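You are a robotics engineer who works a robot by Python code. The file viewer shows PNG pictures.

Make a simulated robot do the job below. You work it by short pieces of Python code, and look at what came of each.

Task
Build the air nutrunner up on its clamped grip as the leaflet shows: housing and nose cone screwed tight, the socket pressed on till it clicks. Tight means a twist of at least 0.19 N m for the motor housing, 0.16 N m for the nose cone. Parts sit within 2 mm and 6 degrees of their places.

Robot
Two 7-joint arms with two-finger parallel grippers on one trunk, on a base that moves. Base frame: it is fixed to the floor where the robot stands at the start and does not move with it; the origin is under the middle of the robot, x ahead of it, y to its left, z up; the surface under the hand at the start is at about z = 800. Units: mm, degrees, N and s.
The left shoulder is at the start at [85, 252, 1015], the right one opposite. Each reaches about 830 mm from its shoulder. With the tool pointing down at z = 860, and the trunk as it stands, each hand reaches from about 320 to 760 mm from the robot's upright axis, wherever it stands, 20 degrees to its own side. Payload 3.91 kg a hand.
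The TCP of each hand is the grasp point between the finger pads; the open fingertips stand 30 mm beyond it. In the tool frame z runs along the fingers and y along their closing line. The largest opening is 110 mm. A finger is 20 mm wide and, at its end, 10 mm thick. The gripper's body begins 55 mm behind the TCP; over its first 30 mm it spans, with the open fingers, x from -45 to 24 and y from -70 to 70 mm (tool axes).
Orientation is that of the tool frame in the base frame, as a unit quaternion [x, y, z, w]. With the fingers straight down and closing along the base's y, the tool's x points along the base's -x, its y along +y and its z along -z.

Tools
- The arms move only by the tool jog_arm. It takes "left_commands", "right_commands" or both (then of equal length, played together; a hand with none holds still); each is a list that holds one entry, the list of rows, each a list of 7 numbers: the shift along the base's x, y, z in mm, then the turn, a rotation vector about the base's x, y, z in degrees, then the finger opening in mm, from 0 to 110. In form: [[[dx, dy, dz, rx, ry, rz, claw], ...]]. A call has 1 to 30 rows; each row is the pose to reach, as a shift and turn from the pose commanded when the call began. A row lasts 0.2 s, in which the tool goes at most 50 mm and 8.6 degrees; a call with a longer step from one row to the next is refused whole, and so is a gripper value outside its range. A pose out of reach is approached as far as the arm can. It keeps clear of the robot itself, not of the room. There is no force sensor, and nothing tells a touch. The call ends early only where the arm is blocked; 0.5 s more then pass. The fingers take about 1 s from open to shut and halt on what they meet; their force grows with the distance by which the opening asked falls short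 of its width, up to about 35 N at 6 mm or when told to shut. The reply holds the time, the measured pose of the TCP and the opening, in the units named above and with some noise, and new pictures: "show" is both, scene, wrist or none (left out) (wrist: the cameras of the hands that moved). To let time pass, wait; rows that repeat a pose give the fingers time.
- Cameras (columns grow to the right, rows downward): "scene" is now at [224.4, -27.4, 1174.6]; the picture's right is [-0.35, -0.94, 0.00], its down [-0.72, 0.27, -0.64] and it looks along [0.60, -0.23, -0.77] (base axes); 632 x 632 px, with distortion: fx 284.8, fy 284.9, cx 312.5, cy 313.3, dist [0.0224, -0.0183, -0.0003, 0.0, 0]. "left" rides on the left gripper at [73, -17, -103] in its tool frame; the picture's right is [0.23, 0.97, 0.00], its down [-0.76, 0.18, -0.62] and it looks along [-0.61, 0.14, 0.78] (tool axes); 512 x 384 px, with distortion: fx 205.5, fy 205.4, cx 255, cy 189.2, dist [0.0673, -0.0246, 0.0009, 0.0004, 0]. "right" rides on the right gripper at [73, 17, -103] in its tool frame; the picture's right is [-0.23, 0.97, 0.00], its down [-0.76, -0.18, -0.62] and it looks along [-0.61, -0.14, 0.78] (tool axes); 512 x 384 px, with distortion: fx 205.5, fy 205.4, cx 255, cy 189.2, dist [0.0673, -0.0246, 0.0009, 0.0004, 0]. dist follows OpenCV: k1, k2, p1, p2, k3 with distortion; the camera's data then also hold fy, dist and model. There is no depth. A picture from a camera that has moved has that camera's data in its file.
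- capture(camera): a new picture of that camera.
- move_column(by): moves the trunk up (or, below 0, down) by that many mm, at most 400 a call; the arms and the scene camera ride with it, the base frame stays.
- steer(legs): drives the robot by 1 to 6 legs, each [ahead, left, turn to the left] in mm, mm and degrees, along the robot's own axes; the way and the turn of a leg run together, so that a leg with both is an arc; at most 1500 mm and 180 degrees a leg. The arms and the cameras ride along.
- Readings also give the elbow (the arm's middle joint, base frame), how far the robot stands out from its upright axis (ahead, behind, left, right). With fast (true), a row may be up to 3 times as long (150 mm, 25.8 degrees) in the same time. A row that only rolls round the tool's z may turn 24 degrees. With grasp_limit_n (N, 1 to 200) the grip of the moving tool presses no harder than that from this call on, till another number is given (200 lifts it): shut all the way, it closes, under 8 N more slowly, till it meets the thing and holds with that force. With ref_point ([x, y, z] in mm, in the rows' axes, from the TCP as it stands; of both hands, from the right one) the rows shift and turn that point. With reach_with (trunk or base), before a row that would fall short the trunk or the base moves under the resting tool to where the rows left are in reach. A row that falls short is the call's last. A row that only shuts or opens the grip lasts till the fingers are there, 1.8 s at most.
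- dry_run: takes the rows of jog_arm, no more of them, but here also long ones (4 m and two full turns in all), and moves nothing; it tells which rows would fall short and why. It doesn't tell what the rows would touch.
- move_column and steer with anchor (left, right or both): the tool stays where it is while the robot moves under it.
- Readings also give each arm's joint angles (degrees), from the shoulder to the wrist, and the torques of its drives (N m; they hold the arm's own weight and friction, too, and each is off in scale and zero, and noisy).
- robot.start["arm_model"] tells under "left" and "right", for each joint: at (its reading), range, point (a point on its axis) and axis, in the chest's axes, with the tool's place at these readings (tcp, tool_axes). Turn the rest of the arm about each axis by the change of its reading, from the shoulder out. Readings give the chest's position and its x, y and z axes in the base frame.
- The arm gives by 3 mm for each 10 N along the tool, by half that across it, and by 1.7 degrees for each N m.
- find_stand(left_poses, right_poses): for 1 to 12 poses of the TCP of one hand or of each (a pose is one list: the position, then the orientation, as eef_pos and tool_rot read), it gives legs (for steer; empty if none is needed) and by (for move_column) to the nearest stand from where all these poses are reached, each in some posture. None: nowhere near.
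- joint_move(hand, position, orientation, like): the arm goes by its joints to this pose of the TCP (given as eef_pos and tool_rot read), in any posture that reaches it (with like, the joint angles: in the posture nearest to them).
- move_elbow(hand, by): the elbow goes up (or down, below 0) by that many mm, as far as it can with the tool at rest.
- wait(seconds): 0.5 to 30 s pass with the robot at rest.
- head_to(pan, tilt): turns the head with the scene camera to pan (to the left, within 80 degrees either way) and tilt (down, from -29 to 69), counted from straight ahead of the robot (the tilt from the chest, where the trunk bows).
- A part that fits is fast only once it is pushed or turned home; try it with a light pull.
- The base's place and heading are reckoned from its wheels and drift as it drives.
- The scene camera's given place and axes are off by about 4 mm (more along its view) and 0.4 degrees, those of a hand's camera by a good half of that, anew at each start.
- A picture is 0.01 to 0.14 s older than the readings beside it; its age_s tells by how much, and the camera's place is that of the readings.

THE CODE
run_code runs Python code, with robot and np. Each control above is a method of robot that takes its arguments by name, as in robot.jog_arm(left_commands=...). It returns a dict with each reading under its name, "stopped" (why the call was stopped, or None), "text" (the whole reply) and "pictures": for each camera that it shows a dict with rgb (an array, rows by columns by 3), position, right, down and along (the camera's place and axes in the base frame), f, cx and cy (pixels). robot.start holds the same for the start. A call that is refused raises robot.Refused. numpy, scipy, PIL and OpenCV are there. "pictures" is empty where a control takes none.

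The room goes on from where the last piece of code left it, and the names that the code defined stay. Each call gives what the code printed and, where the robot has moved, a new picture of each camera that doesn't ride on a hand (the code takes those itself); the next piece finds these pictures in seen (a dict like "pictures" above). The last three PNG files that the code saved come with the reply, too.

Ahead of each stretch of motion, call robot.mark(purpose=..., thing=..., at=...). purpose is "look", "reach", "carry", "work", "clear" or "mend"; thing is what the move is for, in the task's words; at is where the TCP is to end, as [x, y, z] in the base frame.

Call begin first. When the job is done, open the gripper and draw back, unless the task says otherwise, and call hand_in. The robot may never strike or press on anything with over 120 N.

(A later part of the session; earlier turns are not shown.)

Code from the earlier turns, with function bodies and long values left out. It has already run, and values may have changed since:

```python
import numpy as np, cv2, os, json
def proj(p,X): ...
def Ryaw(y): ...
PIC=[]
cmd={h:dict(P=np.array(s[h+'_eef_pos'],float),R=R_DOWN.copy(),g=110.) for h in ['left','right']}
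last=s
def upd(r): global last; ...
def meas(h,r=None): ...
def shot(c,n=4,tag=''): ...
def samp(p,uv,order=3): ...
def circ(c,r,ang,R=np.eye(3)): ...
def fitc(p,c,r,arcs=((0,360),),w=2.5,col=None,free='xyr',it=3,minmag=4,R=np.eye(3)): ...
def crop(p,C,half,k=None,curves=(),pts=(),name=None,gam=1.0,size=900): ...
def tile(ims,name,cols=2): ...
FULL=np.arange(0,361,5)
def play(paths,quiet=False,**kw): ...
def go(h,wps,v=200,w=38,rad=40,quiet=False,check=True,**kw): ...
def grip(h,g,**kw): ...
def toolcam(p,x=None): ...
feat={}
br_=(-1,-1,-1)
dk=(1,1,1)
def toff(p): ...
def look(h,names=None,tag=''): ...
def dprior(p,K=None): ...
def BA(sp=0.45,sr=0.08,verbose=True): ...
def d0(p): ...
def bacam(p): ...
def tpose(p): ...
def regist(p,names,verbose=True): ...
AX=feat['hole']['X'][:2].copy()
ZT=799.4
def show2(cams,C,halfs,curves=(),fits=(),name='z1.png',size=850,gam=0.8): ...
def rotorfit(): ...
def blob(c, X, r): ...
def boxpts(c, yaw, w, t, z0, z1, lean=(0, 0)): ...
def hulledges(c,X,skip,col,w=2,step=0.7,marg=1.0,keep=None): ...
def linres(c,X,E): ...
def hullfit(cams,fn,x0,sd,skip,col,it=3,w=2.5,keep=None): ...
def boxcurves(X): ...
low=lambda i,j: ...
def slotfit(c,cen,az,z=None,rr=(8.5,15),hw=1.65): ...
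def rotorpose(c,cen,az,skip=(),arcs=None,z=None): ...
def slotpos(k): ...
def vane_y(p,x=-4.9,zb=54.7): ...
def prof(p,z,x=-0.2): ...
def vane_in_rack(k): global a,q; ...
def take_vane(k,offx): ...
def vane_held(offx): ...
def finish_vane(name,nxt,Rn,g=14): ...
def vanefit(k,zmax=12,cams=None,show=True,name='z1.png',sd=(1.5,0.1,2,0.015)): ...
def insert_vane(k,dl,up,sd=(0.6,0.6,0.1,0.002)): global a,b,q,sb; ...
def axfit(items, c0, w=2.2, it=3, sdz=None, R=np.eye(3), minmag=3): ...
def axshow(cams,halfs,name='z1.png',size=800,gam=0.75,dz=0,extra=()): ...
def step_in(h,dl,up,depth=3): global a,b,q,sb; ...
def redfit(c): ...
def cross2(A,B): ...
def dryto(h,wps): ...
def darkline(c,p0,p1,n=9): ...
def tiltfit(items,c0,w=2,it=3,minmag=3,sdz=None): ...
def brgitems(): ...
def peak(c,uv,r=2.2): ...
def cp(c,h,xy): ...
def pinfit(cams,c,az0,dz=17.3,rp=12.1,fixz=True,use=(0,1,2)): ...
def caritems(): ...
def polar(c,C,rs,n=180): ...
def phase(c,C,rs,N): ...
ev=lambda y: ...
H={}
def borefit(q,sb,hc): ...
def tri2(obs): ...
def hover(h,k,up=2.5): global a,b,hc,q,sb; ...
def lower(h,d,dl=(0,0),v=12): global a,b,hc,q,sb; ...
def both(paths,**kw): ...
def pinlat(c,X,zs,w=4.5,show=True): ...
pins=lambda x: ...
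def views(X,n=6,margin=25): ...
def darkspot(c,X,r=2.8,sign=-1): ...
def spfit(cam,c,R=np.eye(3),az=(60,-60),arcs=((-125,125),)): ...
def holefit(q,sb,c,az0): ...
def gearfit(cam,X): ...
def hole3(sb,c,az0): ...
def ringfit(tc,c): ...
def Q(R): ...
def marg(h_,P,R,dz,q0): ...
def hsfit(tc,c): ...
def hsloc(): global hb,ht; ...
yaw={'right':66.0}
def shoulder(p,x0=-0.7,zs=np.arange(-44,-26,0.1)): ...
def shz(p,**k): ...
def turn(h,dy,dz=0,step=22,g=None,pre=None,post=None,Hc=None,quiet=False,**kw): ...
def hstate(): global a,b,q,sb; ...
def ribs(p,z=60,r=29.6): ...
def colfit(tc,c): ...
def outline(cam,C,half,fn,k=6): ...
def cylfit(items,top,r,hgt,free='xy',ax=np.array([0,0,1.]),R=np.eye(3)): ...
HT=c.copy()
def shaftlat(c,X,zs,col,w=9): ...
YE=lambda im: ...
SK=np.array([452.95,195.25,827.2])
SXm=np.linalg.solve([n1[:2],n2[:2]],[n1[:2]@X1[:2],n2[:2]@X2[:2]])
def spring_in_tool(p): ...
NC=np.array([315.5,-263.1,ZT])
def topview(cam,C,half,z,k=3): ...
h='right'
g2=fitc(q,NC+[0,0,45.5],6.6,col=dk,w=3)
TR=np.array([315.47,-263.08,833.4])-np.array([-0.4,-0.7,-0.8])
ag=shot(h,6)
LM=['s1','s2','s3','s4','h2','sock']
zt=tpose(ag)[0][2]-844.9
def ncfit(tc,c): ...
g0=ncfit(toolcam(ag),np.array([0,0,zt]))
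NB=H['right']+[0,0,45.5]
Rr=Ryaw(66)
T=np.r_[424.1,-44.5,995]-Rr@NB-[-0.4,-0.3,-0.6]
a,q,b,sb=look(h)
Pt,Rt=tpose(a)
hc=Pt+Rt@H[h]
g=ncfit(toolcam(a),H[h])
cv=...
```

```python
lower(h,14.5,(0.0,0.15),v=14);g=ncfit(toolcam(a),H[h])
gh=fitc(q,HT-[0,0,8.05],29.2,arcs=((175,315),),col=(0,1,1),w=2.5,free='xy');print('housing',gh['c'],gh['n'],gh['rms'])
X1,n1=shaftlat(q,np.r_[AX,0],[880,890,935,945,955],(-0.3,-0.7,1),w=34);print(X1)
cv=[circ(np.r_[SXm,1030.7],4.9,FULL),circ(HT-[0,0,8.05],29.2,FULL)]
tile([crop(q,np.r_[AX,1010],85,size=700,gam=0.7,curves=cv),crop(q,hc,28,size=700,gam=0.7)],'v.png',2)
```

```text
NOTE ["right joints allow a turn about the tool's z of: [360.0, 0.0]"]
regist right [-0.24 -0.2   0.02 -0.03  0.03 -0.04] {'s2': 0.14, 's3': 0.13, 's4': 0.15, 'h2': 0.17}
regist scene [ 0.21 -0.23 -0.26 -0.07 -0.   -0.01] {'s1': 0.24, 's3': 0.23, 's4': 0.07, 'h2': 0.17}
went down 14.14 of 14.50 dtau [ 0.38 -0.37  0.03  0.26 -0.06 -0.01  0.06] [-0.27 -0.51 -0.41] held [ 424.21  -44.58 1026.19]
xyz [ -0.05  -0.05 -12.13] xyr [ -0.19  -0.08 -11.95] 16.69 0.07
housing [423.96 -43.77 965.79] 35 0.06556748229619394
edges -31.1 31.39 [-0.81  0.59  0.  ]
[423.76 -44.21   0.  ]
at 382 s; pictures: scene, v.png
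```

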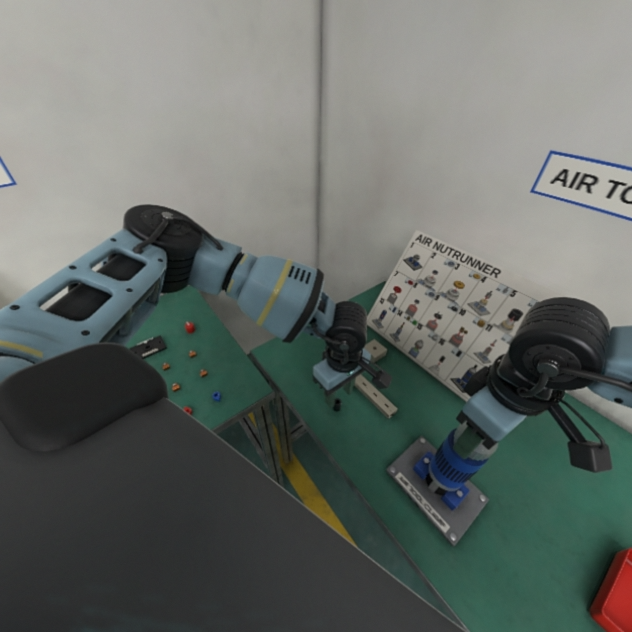

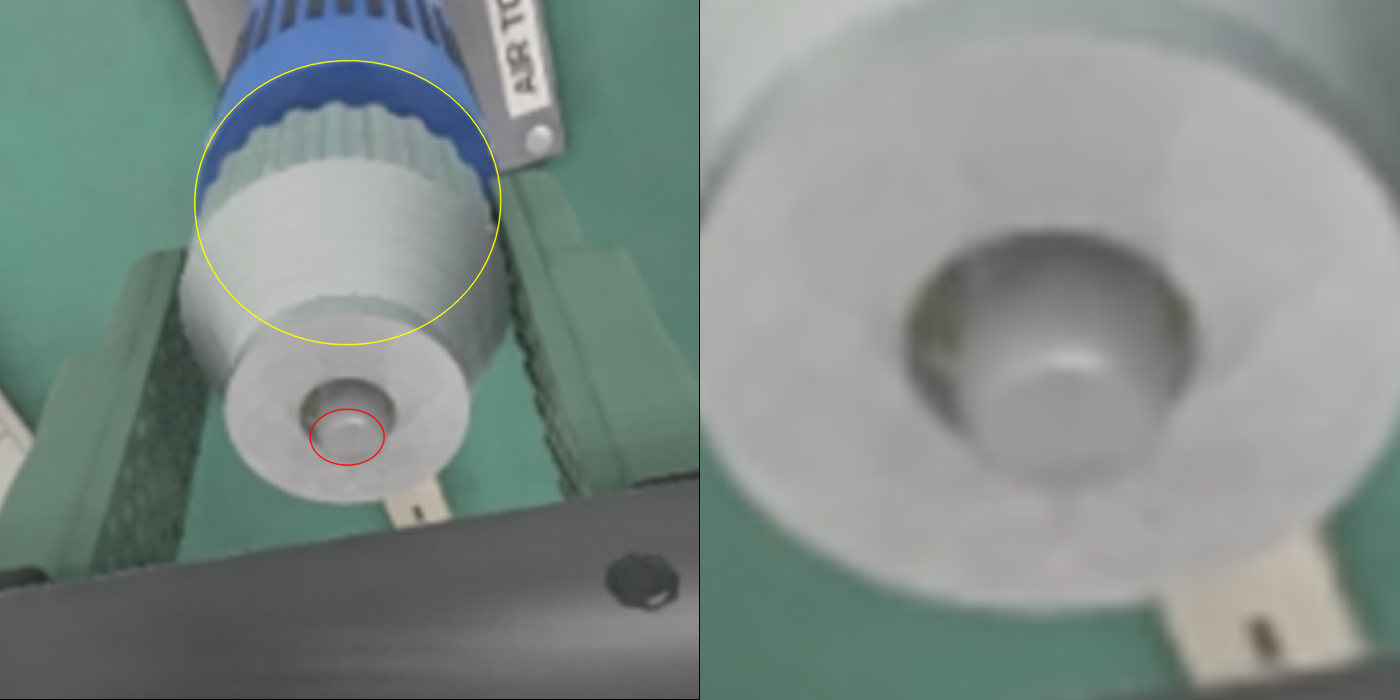

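```python
robot.mark(purpose='work',thing='nose cone',at=(cmd[h]['P']-[0,0,12]).tolist())
for i,(d,dl) in enumerate(((7.5,(-0.2,0.25)),(2.5,(0,0.1)),(2.5,(0,0)),(2.5,(0,0)))):
    lower(h,d,dl,v=8);g=ncfit(toolcam(a),H[h]);print('bottom',hc[2]-45.5)
    if toff(a)[2]>0.6 or np.linalg.norm(g['c']-[-0.05,-0.05,-12.13])>0.5: break
tile([crop(q,np.r_[AX,1000],85,size=700,gam=0.7),crop(sb,np.r_[AX,980],35,size=700,gam=0.7)],'v.png',2)
```

```text
NOTE ["right joints allow a turn about the tool's z of: [360.0, 0.0]"]
regist right [ 0.08 -0.36  0.2  -0.08 -0.01  0.01] {'s2': 0.16, 's3': 0.03, 's4': 0.18, 'h2': 0.3}
regist scene [ 0.18 -0.23 -0.2  -0.08  0.   -0.  ] {'s1': 0.25, 's3': 0.25, 's4': 0.05, 'h2': 0.2}
went down 6.93 of 7.50 dtau [-1.1   0.22 -0.75 -0.14 -0.06  0.17 -0.06] [-0.37 -0.96  0.16] held [ 423.89  -44.81 1019.26]
xyz [ -0.05  -0.04 -12.16] xyr [ -0.21  -0.08 -11.95] 16.7 0.09
bottom 973.760366762328
NOTE ["right joints allow a turn about the tool's z of: [340.0, 0.0]"]
regist right [-0.3  -0.26  0.11 -0.04  0.03  0.01] {'s2': 0.11, 's3': 0.09, 's4': 0.22, 'h2': 0.23}
regist scene [ 0.14 -0.2  -0.1  -0.06 -0.   -0.05] {'s1': 0.22, 's2': 0.14, 's3': 0.18, 's4': 0.08, 'h2': 0.12}
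went down 2.11 of 2.50 dtau [-0.91  0.13 -0.77  1.23  0.4   0.22  0.11] [-0.19 -0.1   0.55] held [ 424.08  -43.83 1017.15]
xyz [ -0.67  -0.12 -11.87] xyr [ -0.6   -0.11 -11.95] 16.64 0.28
bottom 971.6525837126194
at 385 s; pictures: scene, v.png
```

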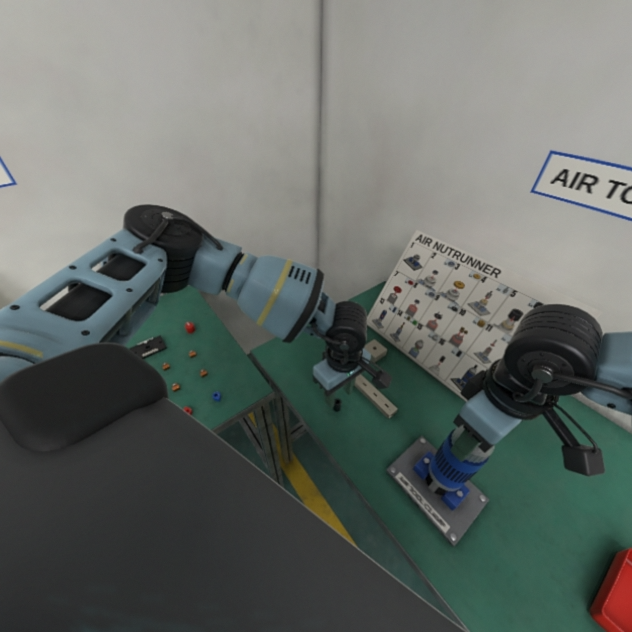

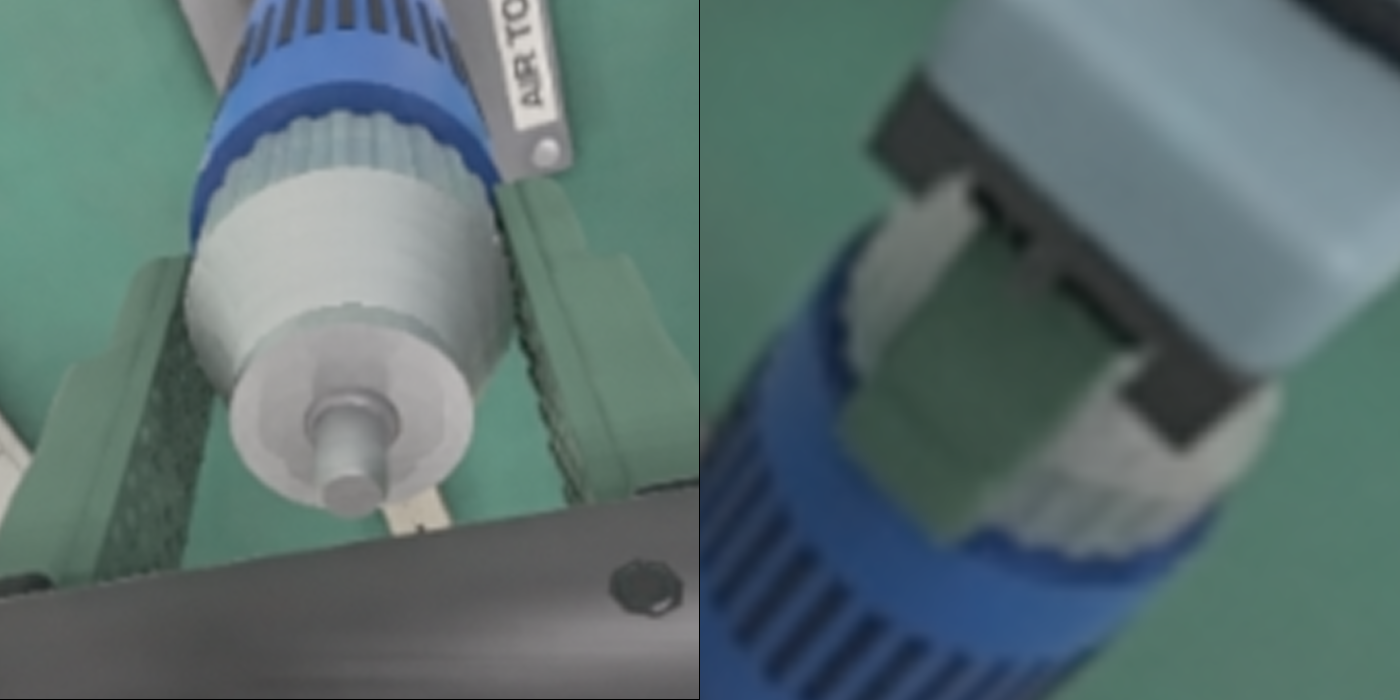

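```python
def nstate():
    global a,q,b,sb
    a=shot(h,6);q=regist(a,LM,False);b=shot('scene',4);sb=regist(b,LM,False);tc=toolcam(a)
    g=fitc(tc,H[h]+[-0.3,0,nstate.dz],16.68,col=br_,w=4,arcs=((-150,150),),free='xyz');nstate.dz=g['c'][2]-H[h][2]
    g2=fitc(tc,np.r_[g['c'][:2],tpose(a)[0][2]-965.8],29.2,arcs=((-60,60),),col=(0,1,1),w=3,free='z')
    print('top in tool',g['c'],'bottom z',round(tpose(a)[0][2]-g['c'][2]-45.5,2),'gap to housing',round(g2['c'][2]-g['c'][2]-45.5,2),'toff',toff(a))
nstate.dz=0
nstate()
lower(h,2.0,(0,0),v=5);nstate()
if toff(a)[2]>1.5:
    turn(h,-328,dz=-0.6);nstate()
```

```text
top in tool [ -0.77  -0.16 -11.7 ] bottom z 971.42 gap to housing 8.33 toff [-0.19 -0.09  0.56]
NOTE ["right joints allow a turn about the tool's z of: [340.0, 0.0]"]
regist right [-0.33 -0.27 -0.14 -0.07  0.04  0.01] {'s2': 0.12, 's3': 0.03, 's4': 0.18, 'h2': 0.24}
regist scene [ 0.19 -0.25 -0.22 -0.07 -0.   -0.02] {'s1': 0.21, 's3': 0.27, 's4': 0.06, 'h2': 0.07}
went down -0.22 of 2.00 dtau [-1.27 -0.49 -1.13 -0.32  0.05 -0.04 -0.05] [-0.12 -0.01  2.79] held [ 424.15  -43.75 1017.39]
top in tool [ -0.81  -0.15 -11.68] bottom z 971.61 gap to housing 8.49 toff [-0.12 -0.01  2.79]
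t 389.5 yaw -262.0 pos [ 424.2  -43.1 1003.6] err [-0.06  0.81  1.55] rot err [-0.09  0.08  0.11] j7 160.5 tau [16.76, 2.47, 5.26, -2.91, -0.08, 0.76, -0.04] open 50.7 None ["right joints allow a turn about the tool's z of: [30.0, -330.0]"]
top in tool [ -0.64  -0.15 -11.78] bottom z 969.71 gap to housing 6.29 toff [-0.41  0.26  1.38]
at 389 s; pictures: scene
```

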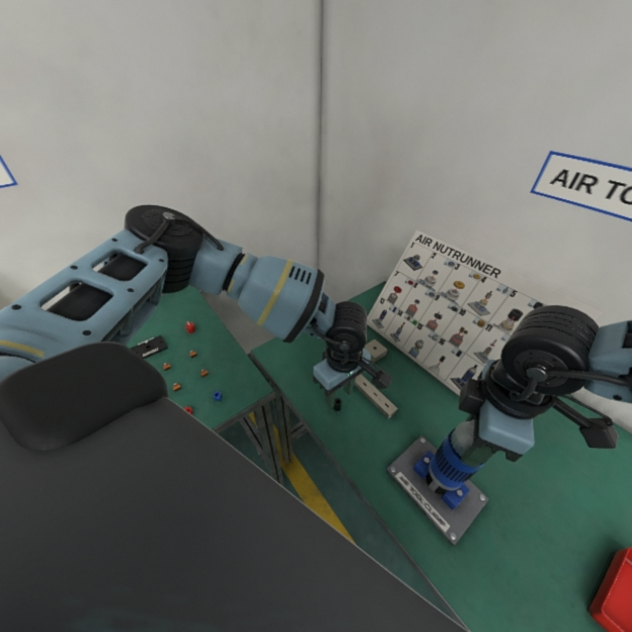

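```python
H['right']=np.array([-0.4,-0.1,-11.8])
turn(h,330,dz=0.6,g=63,pre=True,post=0,grasp_limit_n=15)
turn(h,-335,dz=-2.2);nstate()
```

```text
t 394.5 yaw 68.0 pos [ 423.1  -44.8 1002.3] err [-0.96 -0.97 -0.35] rot err [0.19 0.13 0.08] j7 -166.5 tau [17.16, 1.63, 7.76, -1.83, 0.09, 0.25, -0.07] open 51.3 None ["right joints allow a turn about the tool's z of: [360.0, 0.0]"]
t 398.4 yaw -267.0 pos [ 423.7  -45.  1001.6] err [-0.52 -1.1   1.15] rot err [-0.09  0.24 -0.25] j7 165.8 tau [15.47, 1.68, 5.49, -2.96, -0.09, 0.11, 0.04] open 51.3 None ["right joints allow a turn about the tool's z of: [20.0, -340.0]"]
top in tool [ -1.85  -0.1  -13.52] bottom z 968.23 gap to housing 4.7 toff [-0.3  -1.19 -0.24]
at 398 s; pictures: scene
```

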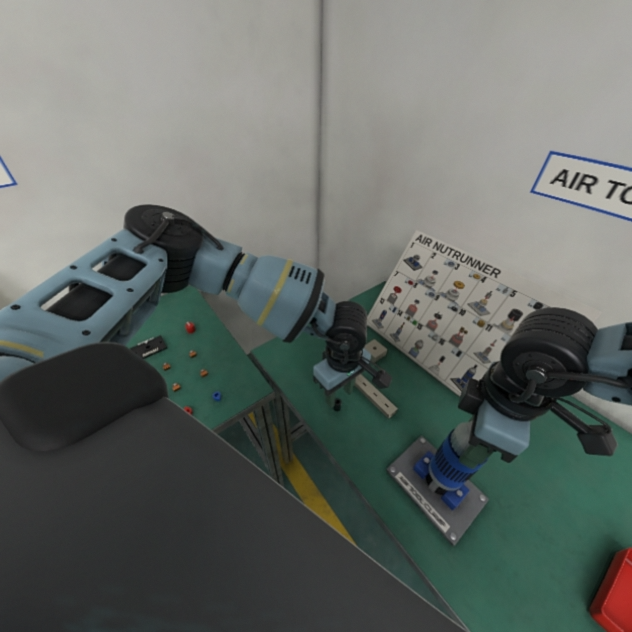

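```python
def regrip(h,dy,dz,g,dxy=(0,0)):
    P0=cmd[h]['P'].copy();n=int(np.ceil(abs(dy)/22))+1;w=np.ones(n);w[0]=w[-1]=0.5;s=np.cumsum(w)/w.sum();d=np.r_[dxy,dz]
    rows=[[0,0,0,0,0,0,float(g)]]+[[float(x) for x in np.r_[d*t,0,0,dy*t,g]] for t in s];rows.append(rows[-1][:6]+[0.0])
    r=robot.jog_arm(**{h+'_commands':[rows]});yaw[h]+=dy;cmd[h]=dict(P=P0+d,R=Ryaw(yaw[h]),g=0);upd(r);print(r['stopped'],meas(h)[0],last[h+'_opening'],last[h+'_joint angles'][6],last[h+'_joint torques'][6])
regrip(h,335,1.0,63,(0.4,0.7))
nstate();Hn=fitc(toolcam(a),H[h]+[-0.3,0,nstate.dz],16.68,col=br_,w=4,arcs=((-150,150),),free='xyz')['c']
turn(h,-335,dz=-2.0,Hc=Hn*[0.7,1,1]);nstate()
```

```text
None [ 423.8  -43.3 1002. ] 51.1 -166.7 -0.06
top in tool [ -0.93   0.03 -13.77] bottom z 969.63 gap to housing 4.47 toff [-0.66 -0.91 -0.09]
t 407.5 yaw -267.0 pos [ 425.5  -44.2 1000.3] err [ 0.6  -0.96  0.85] rot err [-0.09  0.24 -0.08] j7 165.8 tau [16.5, 1.65, 6.14, -3.02, -0.09, 0.1, 0.04] open 51.1 None ["right joints allow a turn about the tool's z of: [20.0, -340.0]"]
top in tool [ -1.04   0.   -13.69] bottom z 967.29 gap to housing 3.44 toff [-0.66 -0.85 -0.35]
at 407 s; pictures: scene
```

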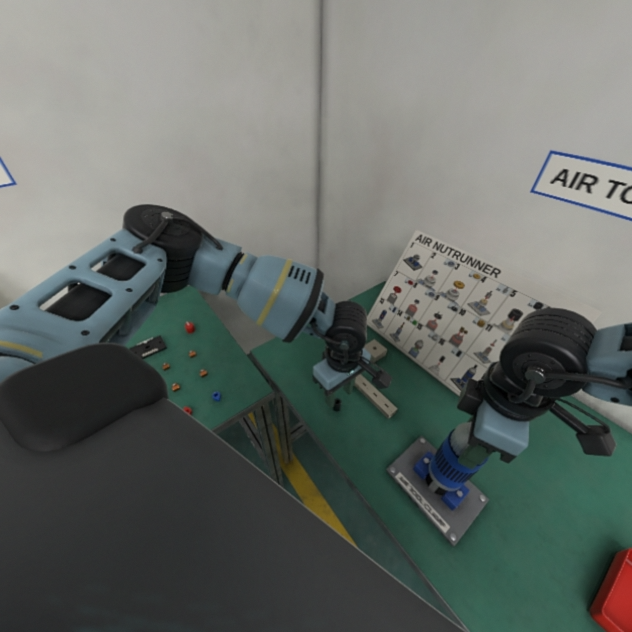

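```python
regrip(h,335,1.2,63,(0.0,0.0))
Hn=np.array([-0.7,0,-13.5]);a0=shot(h,4)
for dy in (-150,-65,-60,-60):
    turn(h,dy,dz=dy/335*1.7,Hc=Hn,step=19)
    if abs(last['right_joint torques'][6])>0.18: break
nstate()
tile([crop(toolcam(a0),np.array([0,0,10.]),80,size=600,gam=0.8),crop(toolcam(a),np.array([0,0,10.]),80,size=600,gam=0.8)],'v.png',2)
```

```text
None [ 425.9  -45.  1001. ] 50.8 -166.4 -0.09
t 415.0 yaw -82.0 pos [424.6 -43.5 999.8] err [-0.47 -1.6  -0.09] rot err [-0.16 -0.01  0.11] j7 -16.9 tau [17.93, 1.76, 8.26, -2.79, -0.4, -0.37, 0.27] open 51.6 None ["right joints allow a turn about the tool's z of: [190.0, -150.0]"]
top in tool [ -0.76  -0.22 -13.1 ] bottom z 966.57 gap to housing 3.55 toff [-0.78 -2.24 -0.92]
at 415 s; pictures: scene, v.png
```

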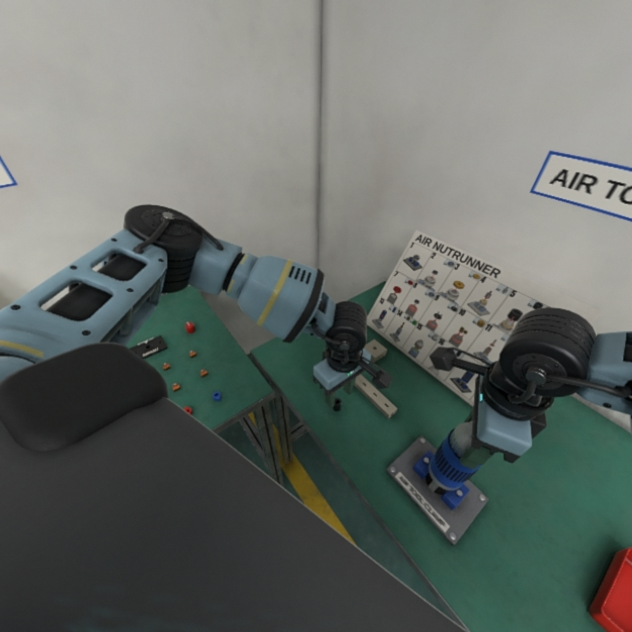

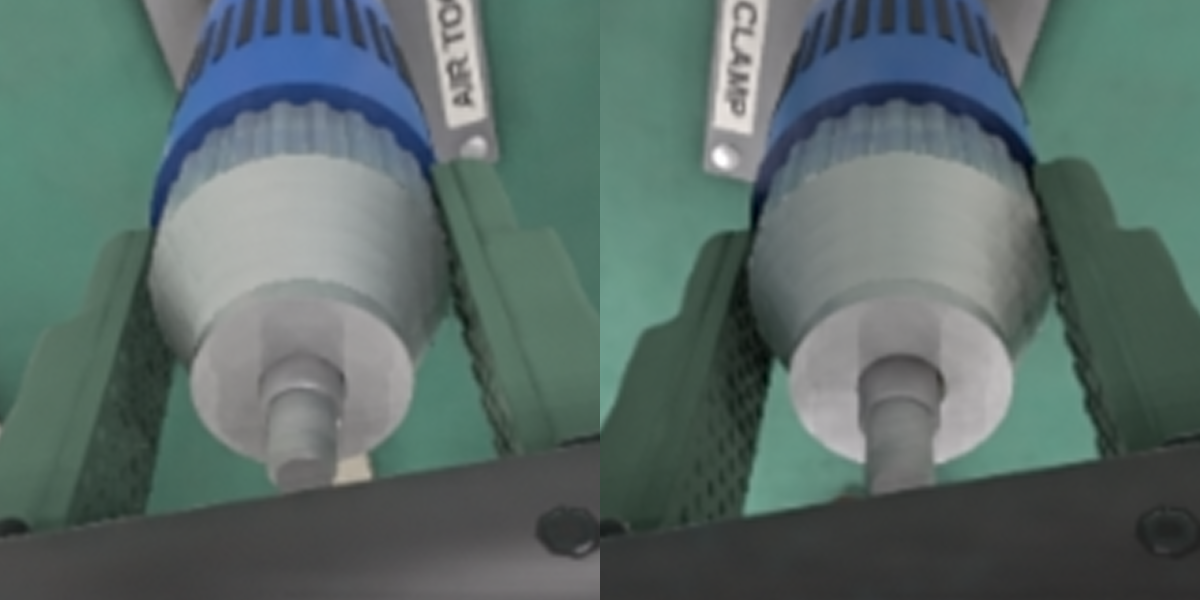

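```python
def knurl(p,c,Ns=(24,26,28,30,32)):
    tc=toolcam(p);th=np.radians(np.arange(-50,50,0.25));I=np.mean([samp(tc,proj(tc,np.c_[c[0]+26.3*np.cos(th),c[1]+26.3*np.sin(th),np.full_like(th,c[2]+zz)])).mean(-1) for zz in (32,35,38,41)],0)
    I=I-np.polyval(np.polyfit(th,I,3),th);return {N:(float(round(abs((I*np.exp(1j*N*th)).mean()),1)),float(round(np.degrees(np.angle((I*np.exp(1j*N*th)).mean()))/N,1))) for N in Ns}
cN=np.array([-0.8,-0.1,-13.2]);print(knurl(a0,cN));print(knurl(a,cN))
P0=cmd[h]['P'].copy();y0=yaw[h]
r=play({h:[(P0+np.array([0.1,-0.9,0])*min(1,t*2),Ryaw(y0-7*t),0) for t in (0.15,0.4,0.7,1.0)]},grasp_limit_n=20);yaw[h]=y0-7
nstate();print(knurl(a,cN))
```

```text
{24: (1.3, 6.0), 26: (0.7, -6.8), 28: (0.4, -1.3), 30: (0.5, -0.1), 32: (0.2, -4.6)}
{24: (1.5, -3.8), 26: (0.4, -5.8), 28: (0.8, 4.5), 30: (0.4, 4.1), 32: (0.3, -2.4)}
NOTE ["right joints allow a turn about the tool's z of: [200.0, -160.0]"]
right t 416.1 pos [424.6 -43.2 999.7] err [-0.57 -0.4  -0.19] rot err [-0.08  0.24  0.46] open 50.8 stopped None
   q [116.5, 18.1, -109.9, 102.4, -82.3, 72.1, -10.3] tau [17.64, 1.58, 7.94, -3.2, -0.36, -0.11, 0.21] chest [11.5, -0.5, 1232.7] [-3.2, 0.6, 0.3]
top in tool [ -0.95  -0.18 -13.17] bottom z 966.56 gap to housing 3.7 toff [-0.81 -1.2  -1.  ]
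{24: (1.7, 5.7), 26: (0.5, 3.9), 28: (0.8, -0.7), 30: (0.4, -1.2), 32: (0.3, 5.2)}
at 416 s; pictures: scene
```

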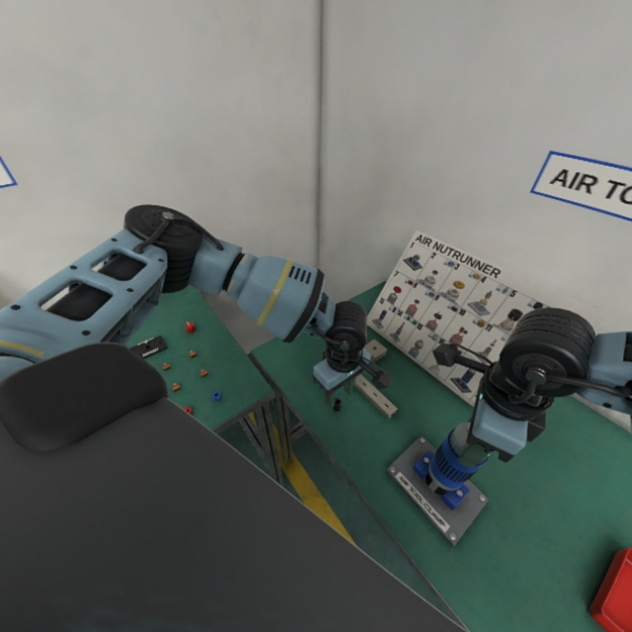

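```python
P0=cmd[h]['P'].copy();y0=yaw[h]
r=play({h:[(P0,Ryaw(y0-6*t),0) for t in (0.0,0.2,0.6,1.0)]},grasp_limit_n=30);yaw[h]=y0-6
nstate();print(knurl(a,cN))
tc=toolcam(a);g=fitc(tc,np.array([-0.9,-0.15,-13.2]),16.68,col=br_,w=3,arcs=((-150,150),),free='xyz');c=g['c']
crop(tc,c+[20,0,40],40,size=900,gam=0.7,curves=[circ(c+[0,0,45.5],26.5,FULL),circ(c+[0,0,45.5],29.2,FULL),circ(c+[0,0,48.5],29.2,FULL),circ(c+[0,0,26.5],26.0,FULL)],name='v.png')
```

```text
NOTE ["right joints allow a turn about the tool's z of: [180.0, -160.0]"]
right t 417.2 pos [424.5 -43.4 999.7] err [-0.67 -0.6  -0.19] rot err [0.08 0.08 1.27] open 51.1 stopped None
   q [116.6, 18.2, -109.9, 102.6, -82.4, 71.9, -5.0] tau [18.18, 2.17, 7.63, -3.48, -0.12, -0.02, 0.79] chest [11.5, -0.4, 1232.7] [-3.2, 0.6, 0.3]
top in tool [ -0.71  -0.11 -13.31] bottom z 966.65 gap to housing 3.06 toff [-1.32 -1.25 -1.04]
{24: (1.6, 0.0), 26: (0.4, -2.6), 28: (1.2, -4.8), 30: (0.7, -4.6), 32: (0.2, 2.5)}
at 417 s; pictures: scene, v.png
```

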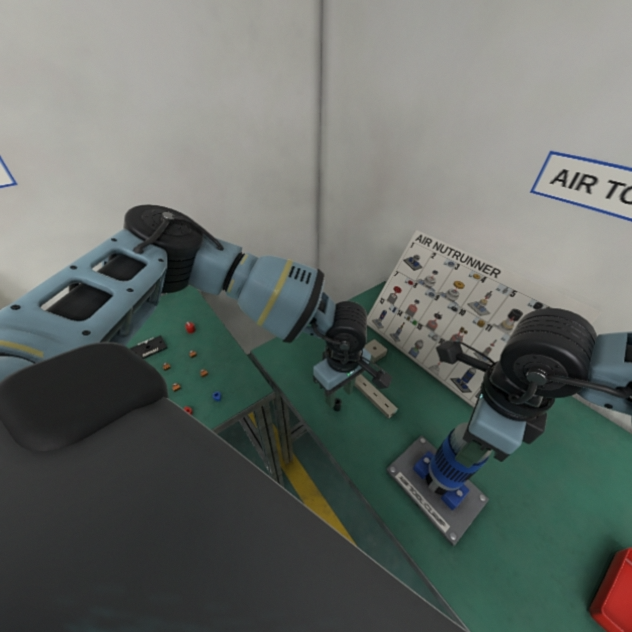

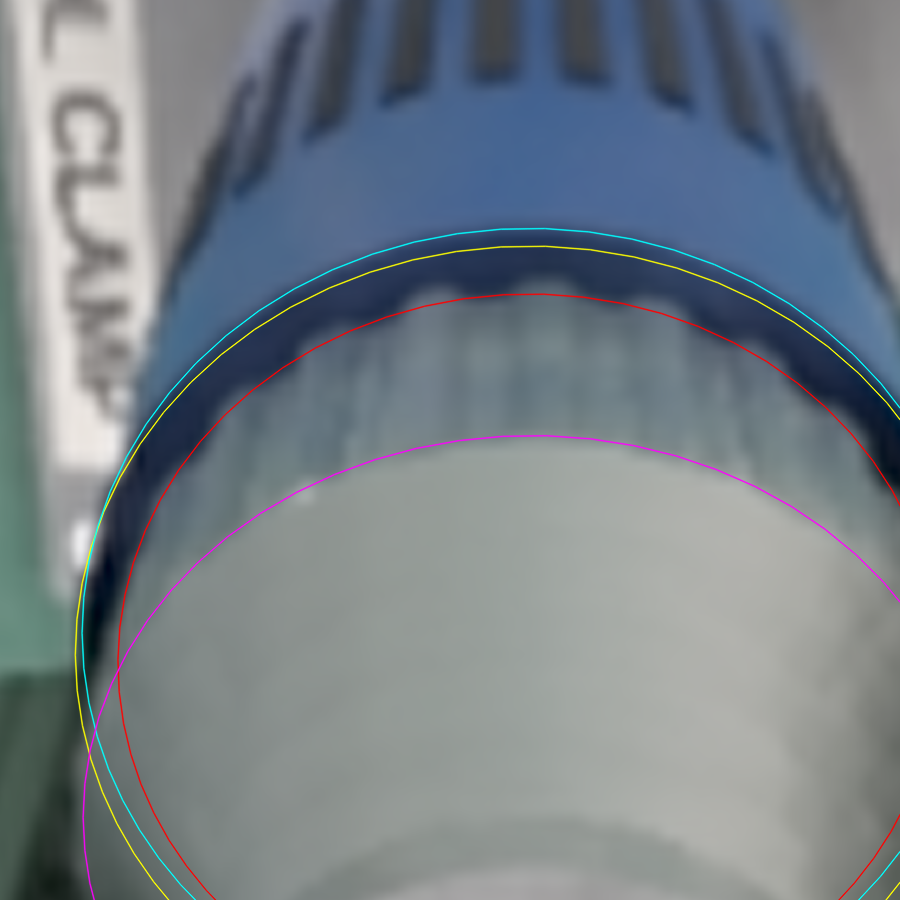

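```python
P0=cmd['right']['P'].copy();park=np.array([440,-290,1040.])
robot.mark(purpose='clear',thing='nose cone',at=park.tolist())
grip('right',68,quiet=True)
go('right',[(P0+[0,0,14]+20*ev(-95),None,68),(P0+70*ev(-95)+[0,0,24],None,68),(park,Ryaw(-80),68)],v=170,rad=15)
h='left';a=shot(h,12);q=regist(a,LM);print(toff(a),meas(h)[0]-cmd[h]['P'])
b=shot('scene',12);sb7=regist(b,LM)
SKC=(0,1,0.4)
g=fitc(q,SK,9.7,arcs=((-20,160),),col=SKC,w=3);print(g['c'],g['r'],g['rms'])
print(feat['sock'])
tile([crop(q,SK-[0,0,10],35,size=700,gam=0.6,curves=[circ(g['c'],g['r'],FULL),circ(np.r_[g['c'][:2],ZT],g['r'],FULL)]),crop(sb7,np.r_[AX,985],35,size=700,gam=0.8,curves=[circ(np.r_[424.1,-44.2,1011.3],16.7,FULL),circ(np.r_[424.1,-44.2,965.8],26.7,FULL),circ(np.r_[424.1,-44.2,965.8],29.2,FULL),circ(np.r_[424.1,-44.2,1030.7],4.9,FULL)])],'v.png',2)
```

```text
[ 64,  99,  86],
        [ 63,  99,  85],
        [ 63,  97,  84]],

       ...,

       [[122, 144, 152],
        [121, 143, 152],
        [121, 143, 152],
        ...,
        [113, 138, 149],
        [114, 139, 150],
        [114, 139, 149]],

       [[122, 144, 152],
        [122, 144, 152],
        [121, 143, 152],
        ...,
        [114, 139, 150],
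        [114, 139, 150],
        [114, 139, 150]],

       [[122, 144, 152],
        [122, 144, 152],
        [121, 143, 152],
        ...,
        [113, 139, 149],
        [114, 139, 150],
        [114, 139, 150]]], shape=(384, 512, 3), dtype=uint8), 'f32': array([[[209.17, 202.5 , 193.5 ],
        [208.83, 202.  , 192.83],
        [209.17, 202.17, 192.83],
        ...,
        [ 63.5 ,  98.67,  85.5 ],
        [ 62.5 ,  97.83,  84.83],
        [ 62.  ,  97.17,  84.67]],

       [[209.  , 202.33, 193.5 ],
        [209.  , 202.17, 193.  ],
        [209.  , 201.83, 193.  ],
        ...,
        [ 63.  ,  98.17,  85.33],
        [ 62.83,  97.83,  84.83],
        [ 62.33,  97.  ,  84.33]],

       [[208.83, 202.33, 193.5 ],
        [208.33, 201.67, 192.83],
        [209.  , 202.33, 193.5 ],
        ...,
        [ 63.5 ,  98.5 ,  85.67],
        [ 63.33,  98.5 ,  85.17],
        [ 62.5 ,  97.33,  84.  ]],

       ...,

       [[121.83, 143.83, 152.17],
        [121.17, 143.33, 151.67],
        [120.83, 142.83, 151.5 ],
        ...,
        [112.67, 137.67, 148.67],
        [113.5 , 138.5 , 149.67],
        [113.83, 138.67, 149.33]],

       [[121.67, 143.83, 152.17],
        [121.5 , 143.83, 152.17],
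        [121.  , 142.83, 151.67],
        ...,
        [113.5 , 138.67, 149.5 ],
        [113.67, 138.83, 149.5 ],
        [114.17, 139.  , 149.67]],

       [[121.5 , 144.33, 152.33],
        [121.5 , 143.83, 152.  ],
        [121.  , 143.17, 151.83],
        ...,
        [113.33, 138.5 , 149.33],
        [113.83, 139.17, 149.67],
        [114.17, 138.83, 149.67]]], shape=(384, 512, 3), dtype=float32), 'cam': 'left', 'tag': 'above rotor', 'id': 30, 'time': 50.9, 'eef': (array([632.7, 202.1, 988.5]), array([[-0.32, -0.95, -0.  ],
       [-0.95,  0.32, -0.  ],
       [ 0.  , -0.  , -1.  ]])), 'cmd': {'P': array([632., 200., 990.]), 'R': array([[-0.33, -0.95,  0.  ],
       [-0.95,  0.33,  0.  ],
       [ 0.  ,  0.  , -1.  ]]), 'g': 110.0}, 'open': 110.1, 'spl': [array([[209.96, 207.92, 209.9 , ...,  64.98,  61.83,  61.74],
       [208.54, 209.76, 208.35, ...,  61.48,  63.36,  62.01],
       [209.82, 207.21, 210.09, ...,  64.5 ,  63.46,  61.86],
       ...,
       [122.28, 120.88, 121.24, ..., 111.44, 114.27, 113.75],
       [121.72, 121.66, 121.22, ..., 114.41, 113.07, 114.82],
       [121.23, 121.74, 120.54, ..., 112.62, 114.27, 114.06]], shape=(384, 512)), array([[203.55, 200.88, 203.65, ..., 100.1 ,  97.61,  97.21],
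       [201.71, 203.12, 200.4 , ...,  96.92,  98.1 ,  96.17],
       [203.77, 200.35, 203.83, ...,  99.17,  99.14,  96.54],
       ...,
       [144.14, 142.77, 143.52, ..., 136.72, 139.16, 138.56],
       [143.18, 144.63, 142.53, ..., 139.59, 138.33, 139.55],
       [145.27, 143.46, 143.27, ..., 137.52, 140.21, 137.91]], shape=(384, 512)), array([[194.25, 192.1 , 193.56, ...,  86.2 ,  84.57,  84.96],
       [193.53, 193.23, 192.14, ...,  84.24,  84.95,  84.03],
       [194.64, 191.93, 195.02, ...,  86.64,  85.68,  82.89],
       ...,
       [152.57, 151.27, 152.03, ..., 147.44, 151.14, 148.46],
       [151.84, 152.64, 152.  , ..., 150.49, 148.7 , 150.28],
       [152.94, 151.46, 152.02, ..., 148.64, 150.33, 149.27]], shape=(384, 512))], 'given': (array([ 625. ,  122.8, 1093. ]), array([[-1.  ,  0.1 , -0.  ],
       [ 0.08,  0.78,  0.62],
       [ 0.06,  0.62, -0.78]])), 'd': array([-0.77,  2.73, -0.58, -0.01,  0.08,  0.06])}, array([415.79,  76.05])), ({'position': array([ 214.6,   56.5, 1186.8]), 'right': array([ 0.67, -0.74,  0.  ]), 'down': array([-0.5 , -0.45, -0.74]), 'along': array([ 0.55,  0.5 , -0.67]), 'f': 284.8, 'cx': 312.5, 'cy': 313.3, 'fy': 284.9, 'dist': array([ 0.02, -0.02, -0.  ,  0.  ,  0.  ]), 'model': 'radial', 'age_s': 0.022, 'rgb': array([[[ 72,  91,  96],
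        [ 70,  88,  93],
        [ 68,  85,  89],
        ...,
        [164, 164, 159],
        [165, 164, 160],
        [164, 163, 160]],

       [[ 73,  93,  97],
        [ 70,  89,  93],
        [ 67,  85,  89],
        ...,
        [165, 164, 159],
        [165, 164, 160],
        [165, 164, 160]],

       [[ 71,  91,  96],
        [ 69,  88,  93],
        [ 66,  84,  88],
        ...,
        [165, 164, 159],
        [165, 164, 160],
        [165, 164, 160]],

       ...,

       [[ 53,  54,  53],
        [ 52,  53,  53],
        [ 52,  53,  52],
        ...,
        [ 51,  83,  71],
        [ 51,  83,  71],
        [ 51,  83,  71]],

       [[ 52,  53,  52],
        [ 52,  53,  53],
        [ 52,  53,  53],
        ...,
        [ 51,  83,  71],
        [ 52,  84,  71],
        [ 52,  84,  72]],

       [[ 53,  53,  53],
        [ 52,  53,  53],
        [ 53,  54,  53],
        ...,
        [ 52,  84,  71],
        [ 52,  84,  72],
        [ 52,  84,  71]]], shape=(632, 632, 3), dtype=uint8), 'f32': array([[[ 71.67,  91.  ,  95.67],
        [ 70.  ,  88.17,  93.  ],
        [ 68.33,  85.17,  88.67],
        ...,
        [164.33, 163.5 , 159.17],
        [165.  , 163.67, 159.67],
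        [164.17, 163.33, 159.5 ]],

       [[ 72.67,  92.83,  97.17],
        [ 69.5 ,  88.67,  93.  ],
        [ 67.33,  84.67,  88.5 ],
        ...,
        [165.  , 163.67, 159.33],
        [164.83, 163.5 , 159.5 ],
        [164.5 , 163.5 , 160.33]],

       [[ 70.67,  91.17,  95.67],
        [ 68.83,  88.  ,  92.67],
        [ 65.67,  83.67,  87.5 ],
        ...,
        [165.  , 163.83, 159.17],
        [164.83, 164.  , 159.83],
        [164.5 , 163.67, 160.  ]],

       ...,

       [[ 52.5 ,  53.67,  53.  ],
        [ 52.33,  53.33,  52.83],
        [ 51.5 ,  52.67,  52.17],
        ...,
        [ 50.83,  83.33,  71.  ],
        [ 51.17,  83.17,  70.5 ],
        [ 51.33,  83.33,  71.  ]],

       [[ 52.17,  53.  ,  52.33],
        [ 52.33,  53.33,  53.  ],
        [ 52.17,  53.33,  53.  ],
        ...,
        [ 50.83,  83.  ,  70.67],
        [ 51.5 ,  83.5 ,  71.  ],
        [ 52.  ,  83.83,  71.83]],

       [[ 52.5 ,  53.  ,  52.67],
        [ 52.33,  53.  ,  52.67],
        [ 53.  ,  53.5 ,  53.  ],
        ...,
        [ 52.  ,  84.17,  71.33],
        [ 52.17,  84.17,  71.5 ],
        [ 51.5 ,  83.67,  71.33]]], shape=(632, 632, 3), dtype=float32), 'cam': 'scene', 'tag': 'left look', 'id': 29, 'time': 44.0, 'spl': [array([[ 70.59,  70.77,  68.36, ..., 163.  , 166.28, 162.77],
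       [ 76.62,  67.85,  67.91, ..., 165.33, 164.57, 164.64],
       [ 70.83,  70.06,  65.24, ..., 164.84, 165.26, 164.25],
       ...,
       [ 52.44,  52.97,  50.33, ...,  51.09,  51.27,  50.68],
       [ 51.57,  52.56,  52.03, ...,  49.69,  51.26,  53.17],
       [ 53.38,  51.64,  54.15, ...,  53.34,  53.07,  49.94]], shape=(632, 632)), array([[ 90.33,  87.69,  85.42, ..., 163.31, 164.35, 162.71],
       [ 97.18,  87.96,  84.98, ..., 163.45, 162.99, 163.73],
       [ 92.56,  88.27,  83.89, ..., 163.72, 164.72, 163.36],
       ...,
       [ 54.09,  53.69,  51.6 , ...,  84.26,  82.65,  83.36],
       [ 52.27,  53.63,  53.92, ...,  81.37,  83.59,  84.37],
       [ 53.52,  52.37,  53.62, ...,  85.78,  84.72,  82.81]], shape=(632, 632)), array([[ 94.59,  93.96,  87.69, ..., 158.61, 160.68, 157.9 ],
       [101.49,  91.75,  89.29, ..., 159.32, 158.55, 162.  ],
       [ 96.63,  93.69,  87.36, ..., 158.38, 160.75, 159.3 ],
       ...,
       [ 53.67,  52.9 ,  51.  , ...,  71.85,  69.73,  70.84],
       [ 50.97,  53.7 ,  53.59, ...,  69.55,  70.79,  73.26],
       [ 53.63,  51.92,  53.02, ...,  72.06,  72.08,  70.13]], shape=(632, 632))], 'given': (array([ 214.6,   56.5, 1186.8]), array([[ 0.67, -0.74,  0.  ],
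       [-0.5 , -0.45, -0.74],
       [ 0.55,  0.5 , -0.67]])), 'd': array([-0.04, -0.37, -0.06, -0.1 ,  0.01, -0.05])}, array([346.81, 371.02]))]}
at 420 s; pictures: scene, v.png
```

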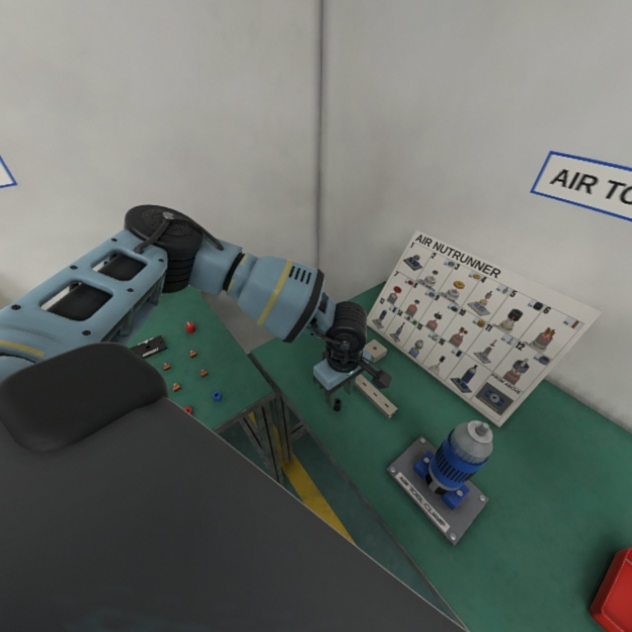

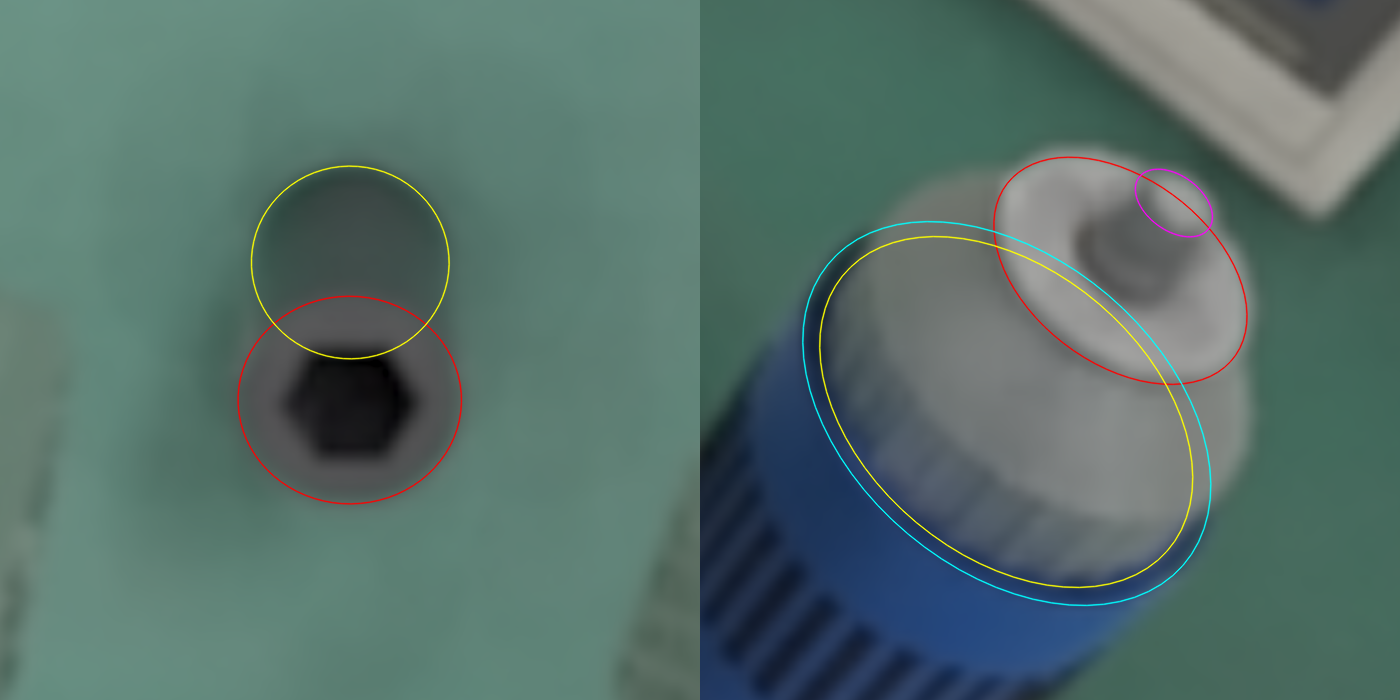

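```python
print(toff(a),meas(h)[0]-cmd[h]['P'])
gs=fitc(q,SK,9.7,arcs=((-20,160),),col=SKC,w=3);print(gs['c'],gs['r'],gs['rms'])
ask=a;qsk=q
# cone and housing from the right-hand pictures at different turns (same housing), plus the scene camera
rp=[p for p in PIC if p['cam']=='right' and p['time']>410];print([(p['id'],p['time']) for p in rp])
r1=bacam(rp[-1])
c1=axfit([(r1,0,16.68,((0,360),),br_),(sb7,0,16.68,((20,290),),br_)],np.r_[424.1,-44.2,1011.3])
c2=axfit([(r1,0,29.2,((25,145),),(0,1,1)),(sb7,0,29.2,((100,230),),(0,0.3,1))],np.r_[424.1,-44.2,965.8]);print(c1[2]-c2[2])
axshow([r1,sb7],[60,30],dz=10)
```

```text
[-0.85 -2.    0.68] [-0.55 -1.65  1.4 ]
[452.99 195.21 827.2 ] 8.90283650102477 0.1118252622969075
[(278, 412.7), (279, 415.0), (281, 416.1), (283, 417.2)]
axfit [ 423.92  -44.33 1013.1 ] ['-0.25/84', '-0.13/68']
axfit [423.96 -44.06 966.84] ['-0.02/29', '-0.02/25']
46.25682412797266
at 420 s; pictures: z1.png
```

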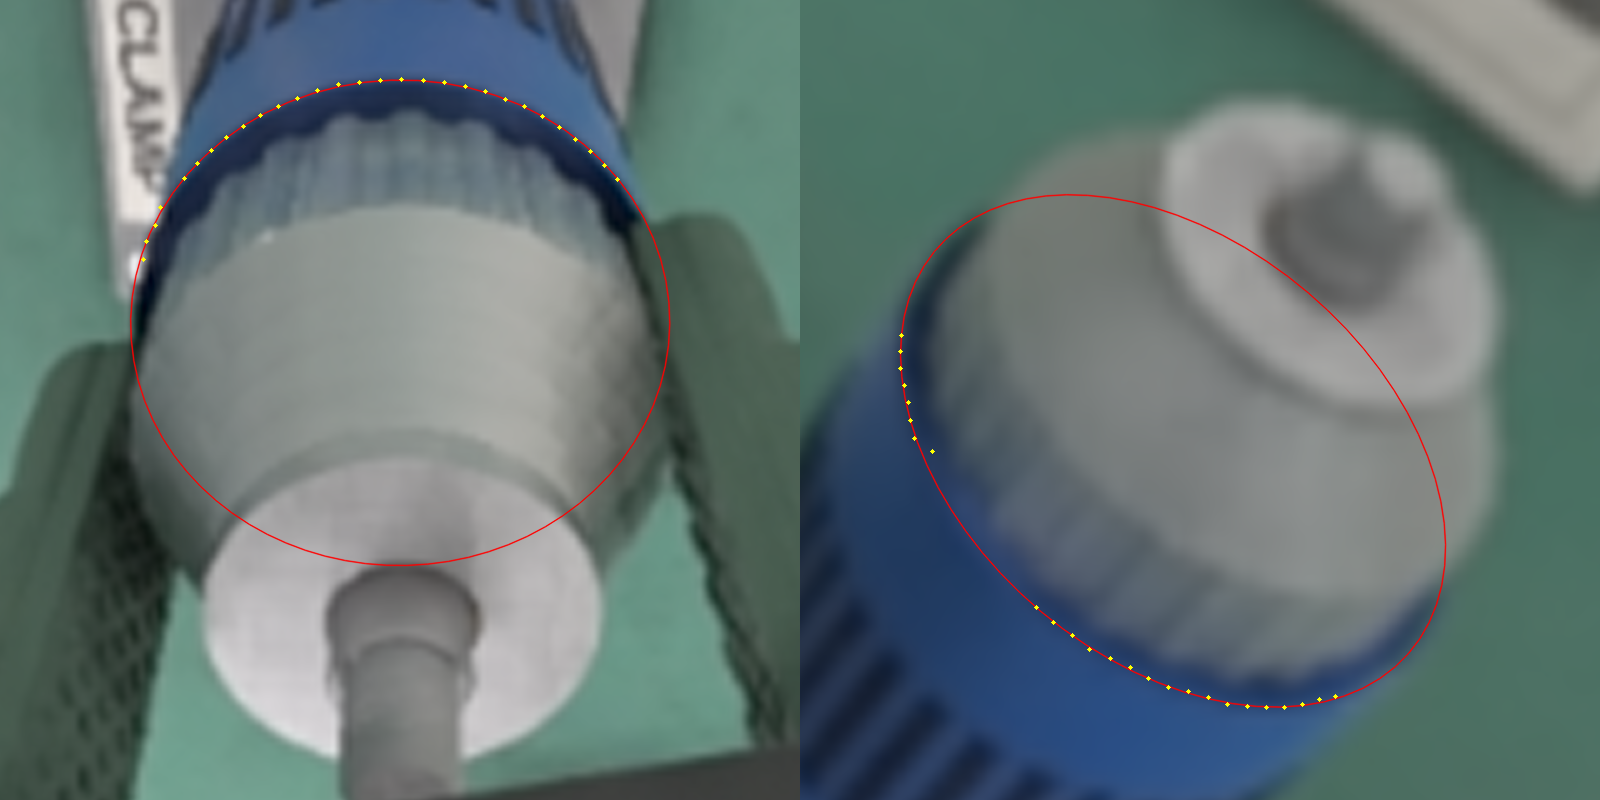

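```python
TL=np.array([452.97,195.22,835.2])-np.array([-0.7,-1.6,0.5])
robot.mark(purpose='reach',thing='socket',at=TL.tolist())
go(h,[(np.r_[TL[:2],860],None,32),(TL,None,32)],v=60,rad=6,quiet=True)
grip(h,0,grasp_limit_n=200)
ag=shot(h,8);qg=regist(ag,LM);print(toff(ag))
LM=['s1','s2','s3','s4','h2']
robot.mark(purpose='carry',thing='socket',at=(TL+[0,0,42]).tolist())
go(h,[(TL+[0,-3,42],None)],v=80)
a=shot(h,10);zt=tpose(ag)[0][2]-827.2;print(zt)
def skfit(tc,c):
    g=fitc(tc,c,5.3,col=dk,w=3,free='xyr',minmag=2);g2=fitc(tc,c+[0,0,27.8],8.9,arcs=((-60,60),),col=SKC,w=3,free='xy');g3=fitc(tc,c,8.9,arcs=((130,230),),col=SKC,w=3,free='xy')
    print('hex',g['c'],round(g['r'],2),'bottom',g2['c'],'top',g3['c']);return g
g0=skfit(toolcam(ag),np.array([0,0,zt]));g=skfit(toolcam(a),np.array([0,0,zt]))
tile([crop(toolcam(p),g0['c']+[0,0,12],40,size=700,gam=0.6,curves=[circ(gg['c'],8.9,FULL),circ(gg['c']+[0,0,27.8],8.9,FULL)]) for p,gg in ((ag,g0),(a,g))],'v.png',2)
```

```text
NOTE ["left joints allow a turn about the tool's z of: [120.0, -220.0]"]
NOTE ["left joints allow a turn about the tool's z of: [120.0, -220.0]"]
left t 422.3 pos [453.3 196.2 833.7] err [-0.37 -0.62 -1.  ] rot err [-0.13  0.19  0.2 ] open 16.8 stopped None
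   q [99.2, 35.2, -117.8, 96.3, -99.2, 59.7, -44.1] tau [17.05, -0.47, 7.52, 0.77, 0.0, 0.2, 0.1] chest [11.5, 1.3, 1232.3] [-3.2, 0.6, 0.3]
regist left [-0.04 -0.42 -0.26 -0.03  0.    0.  ] {'sock': 0.03}
[-0.75 -1.45 -0.16]
NOTE ["left joints allow a turn about the tool's z of: [120.0, -220.0]"]
left t 423.6 pos [453.1 193.4 877.1] err [-0.57 -0.42  0.4 ] rot err [-0.13  0.19  0.2 ] open 16.8 stopped None
   q [103.3, 37.0, -115.8, 100.4, -96.6, 63.9, -43.6] tau [16.95, -0.19, 8.65, 0.01, 0.07, 0.07, 0.05] chest [11.5, 1.3, 1232.3] [-3.2, 0.6, 0.3]
7.335369659567505
hex [-0.04 -0.06  7.34] 5.25 bottom [ 0.03 -0.15 35.14] top [-0.06 -0.01  7.34]
hex [-0.04 -0.05  7.34] 5.26 bottom [-0.09 -0.14 35.14] top [ 0.1  -0.17  7.34]
at 424 s; pictures: scene, v.png
```

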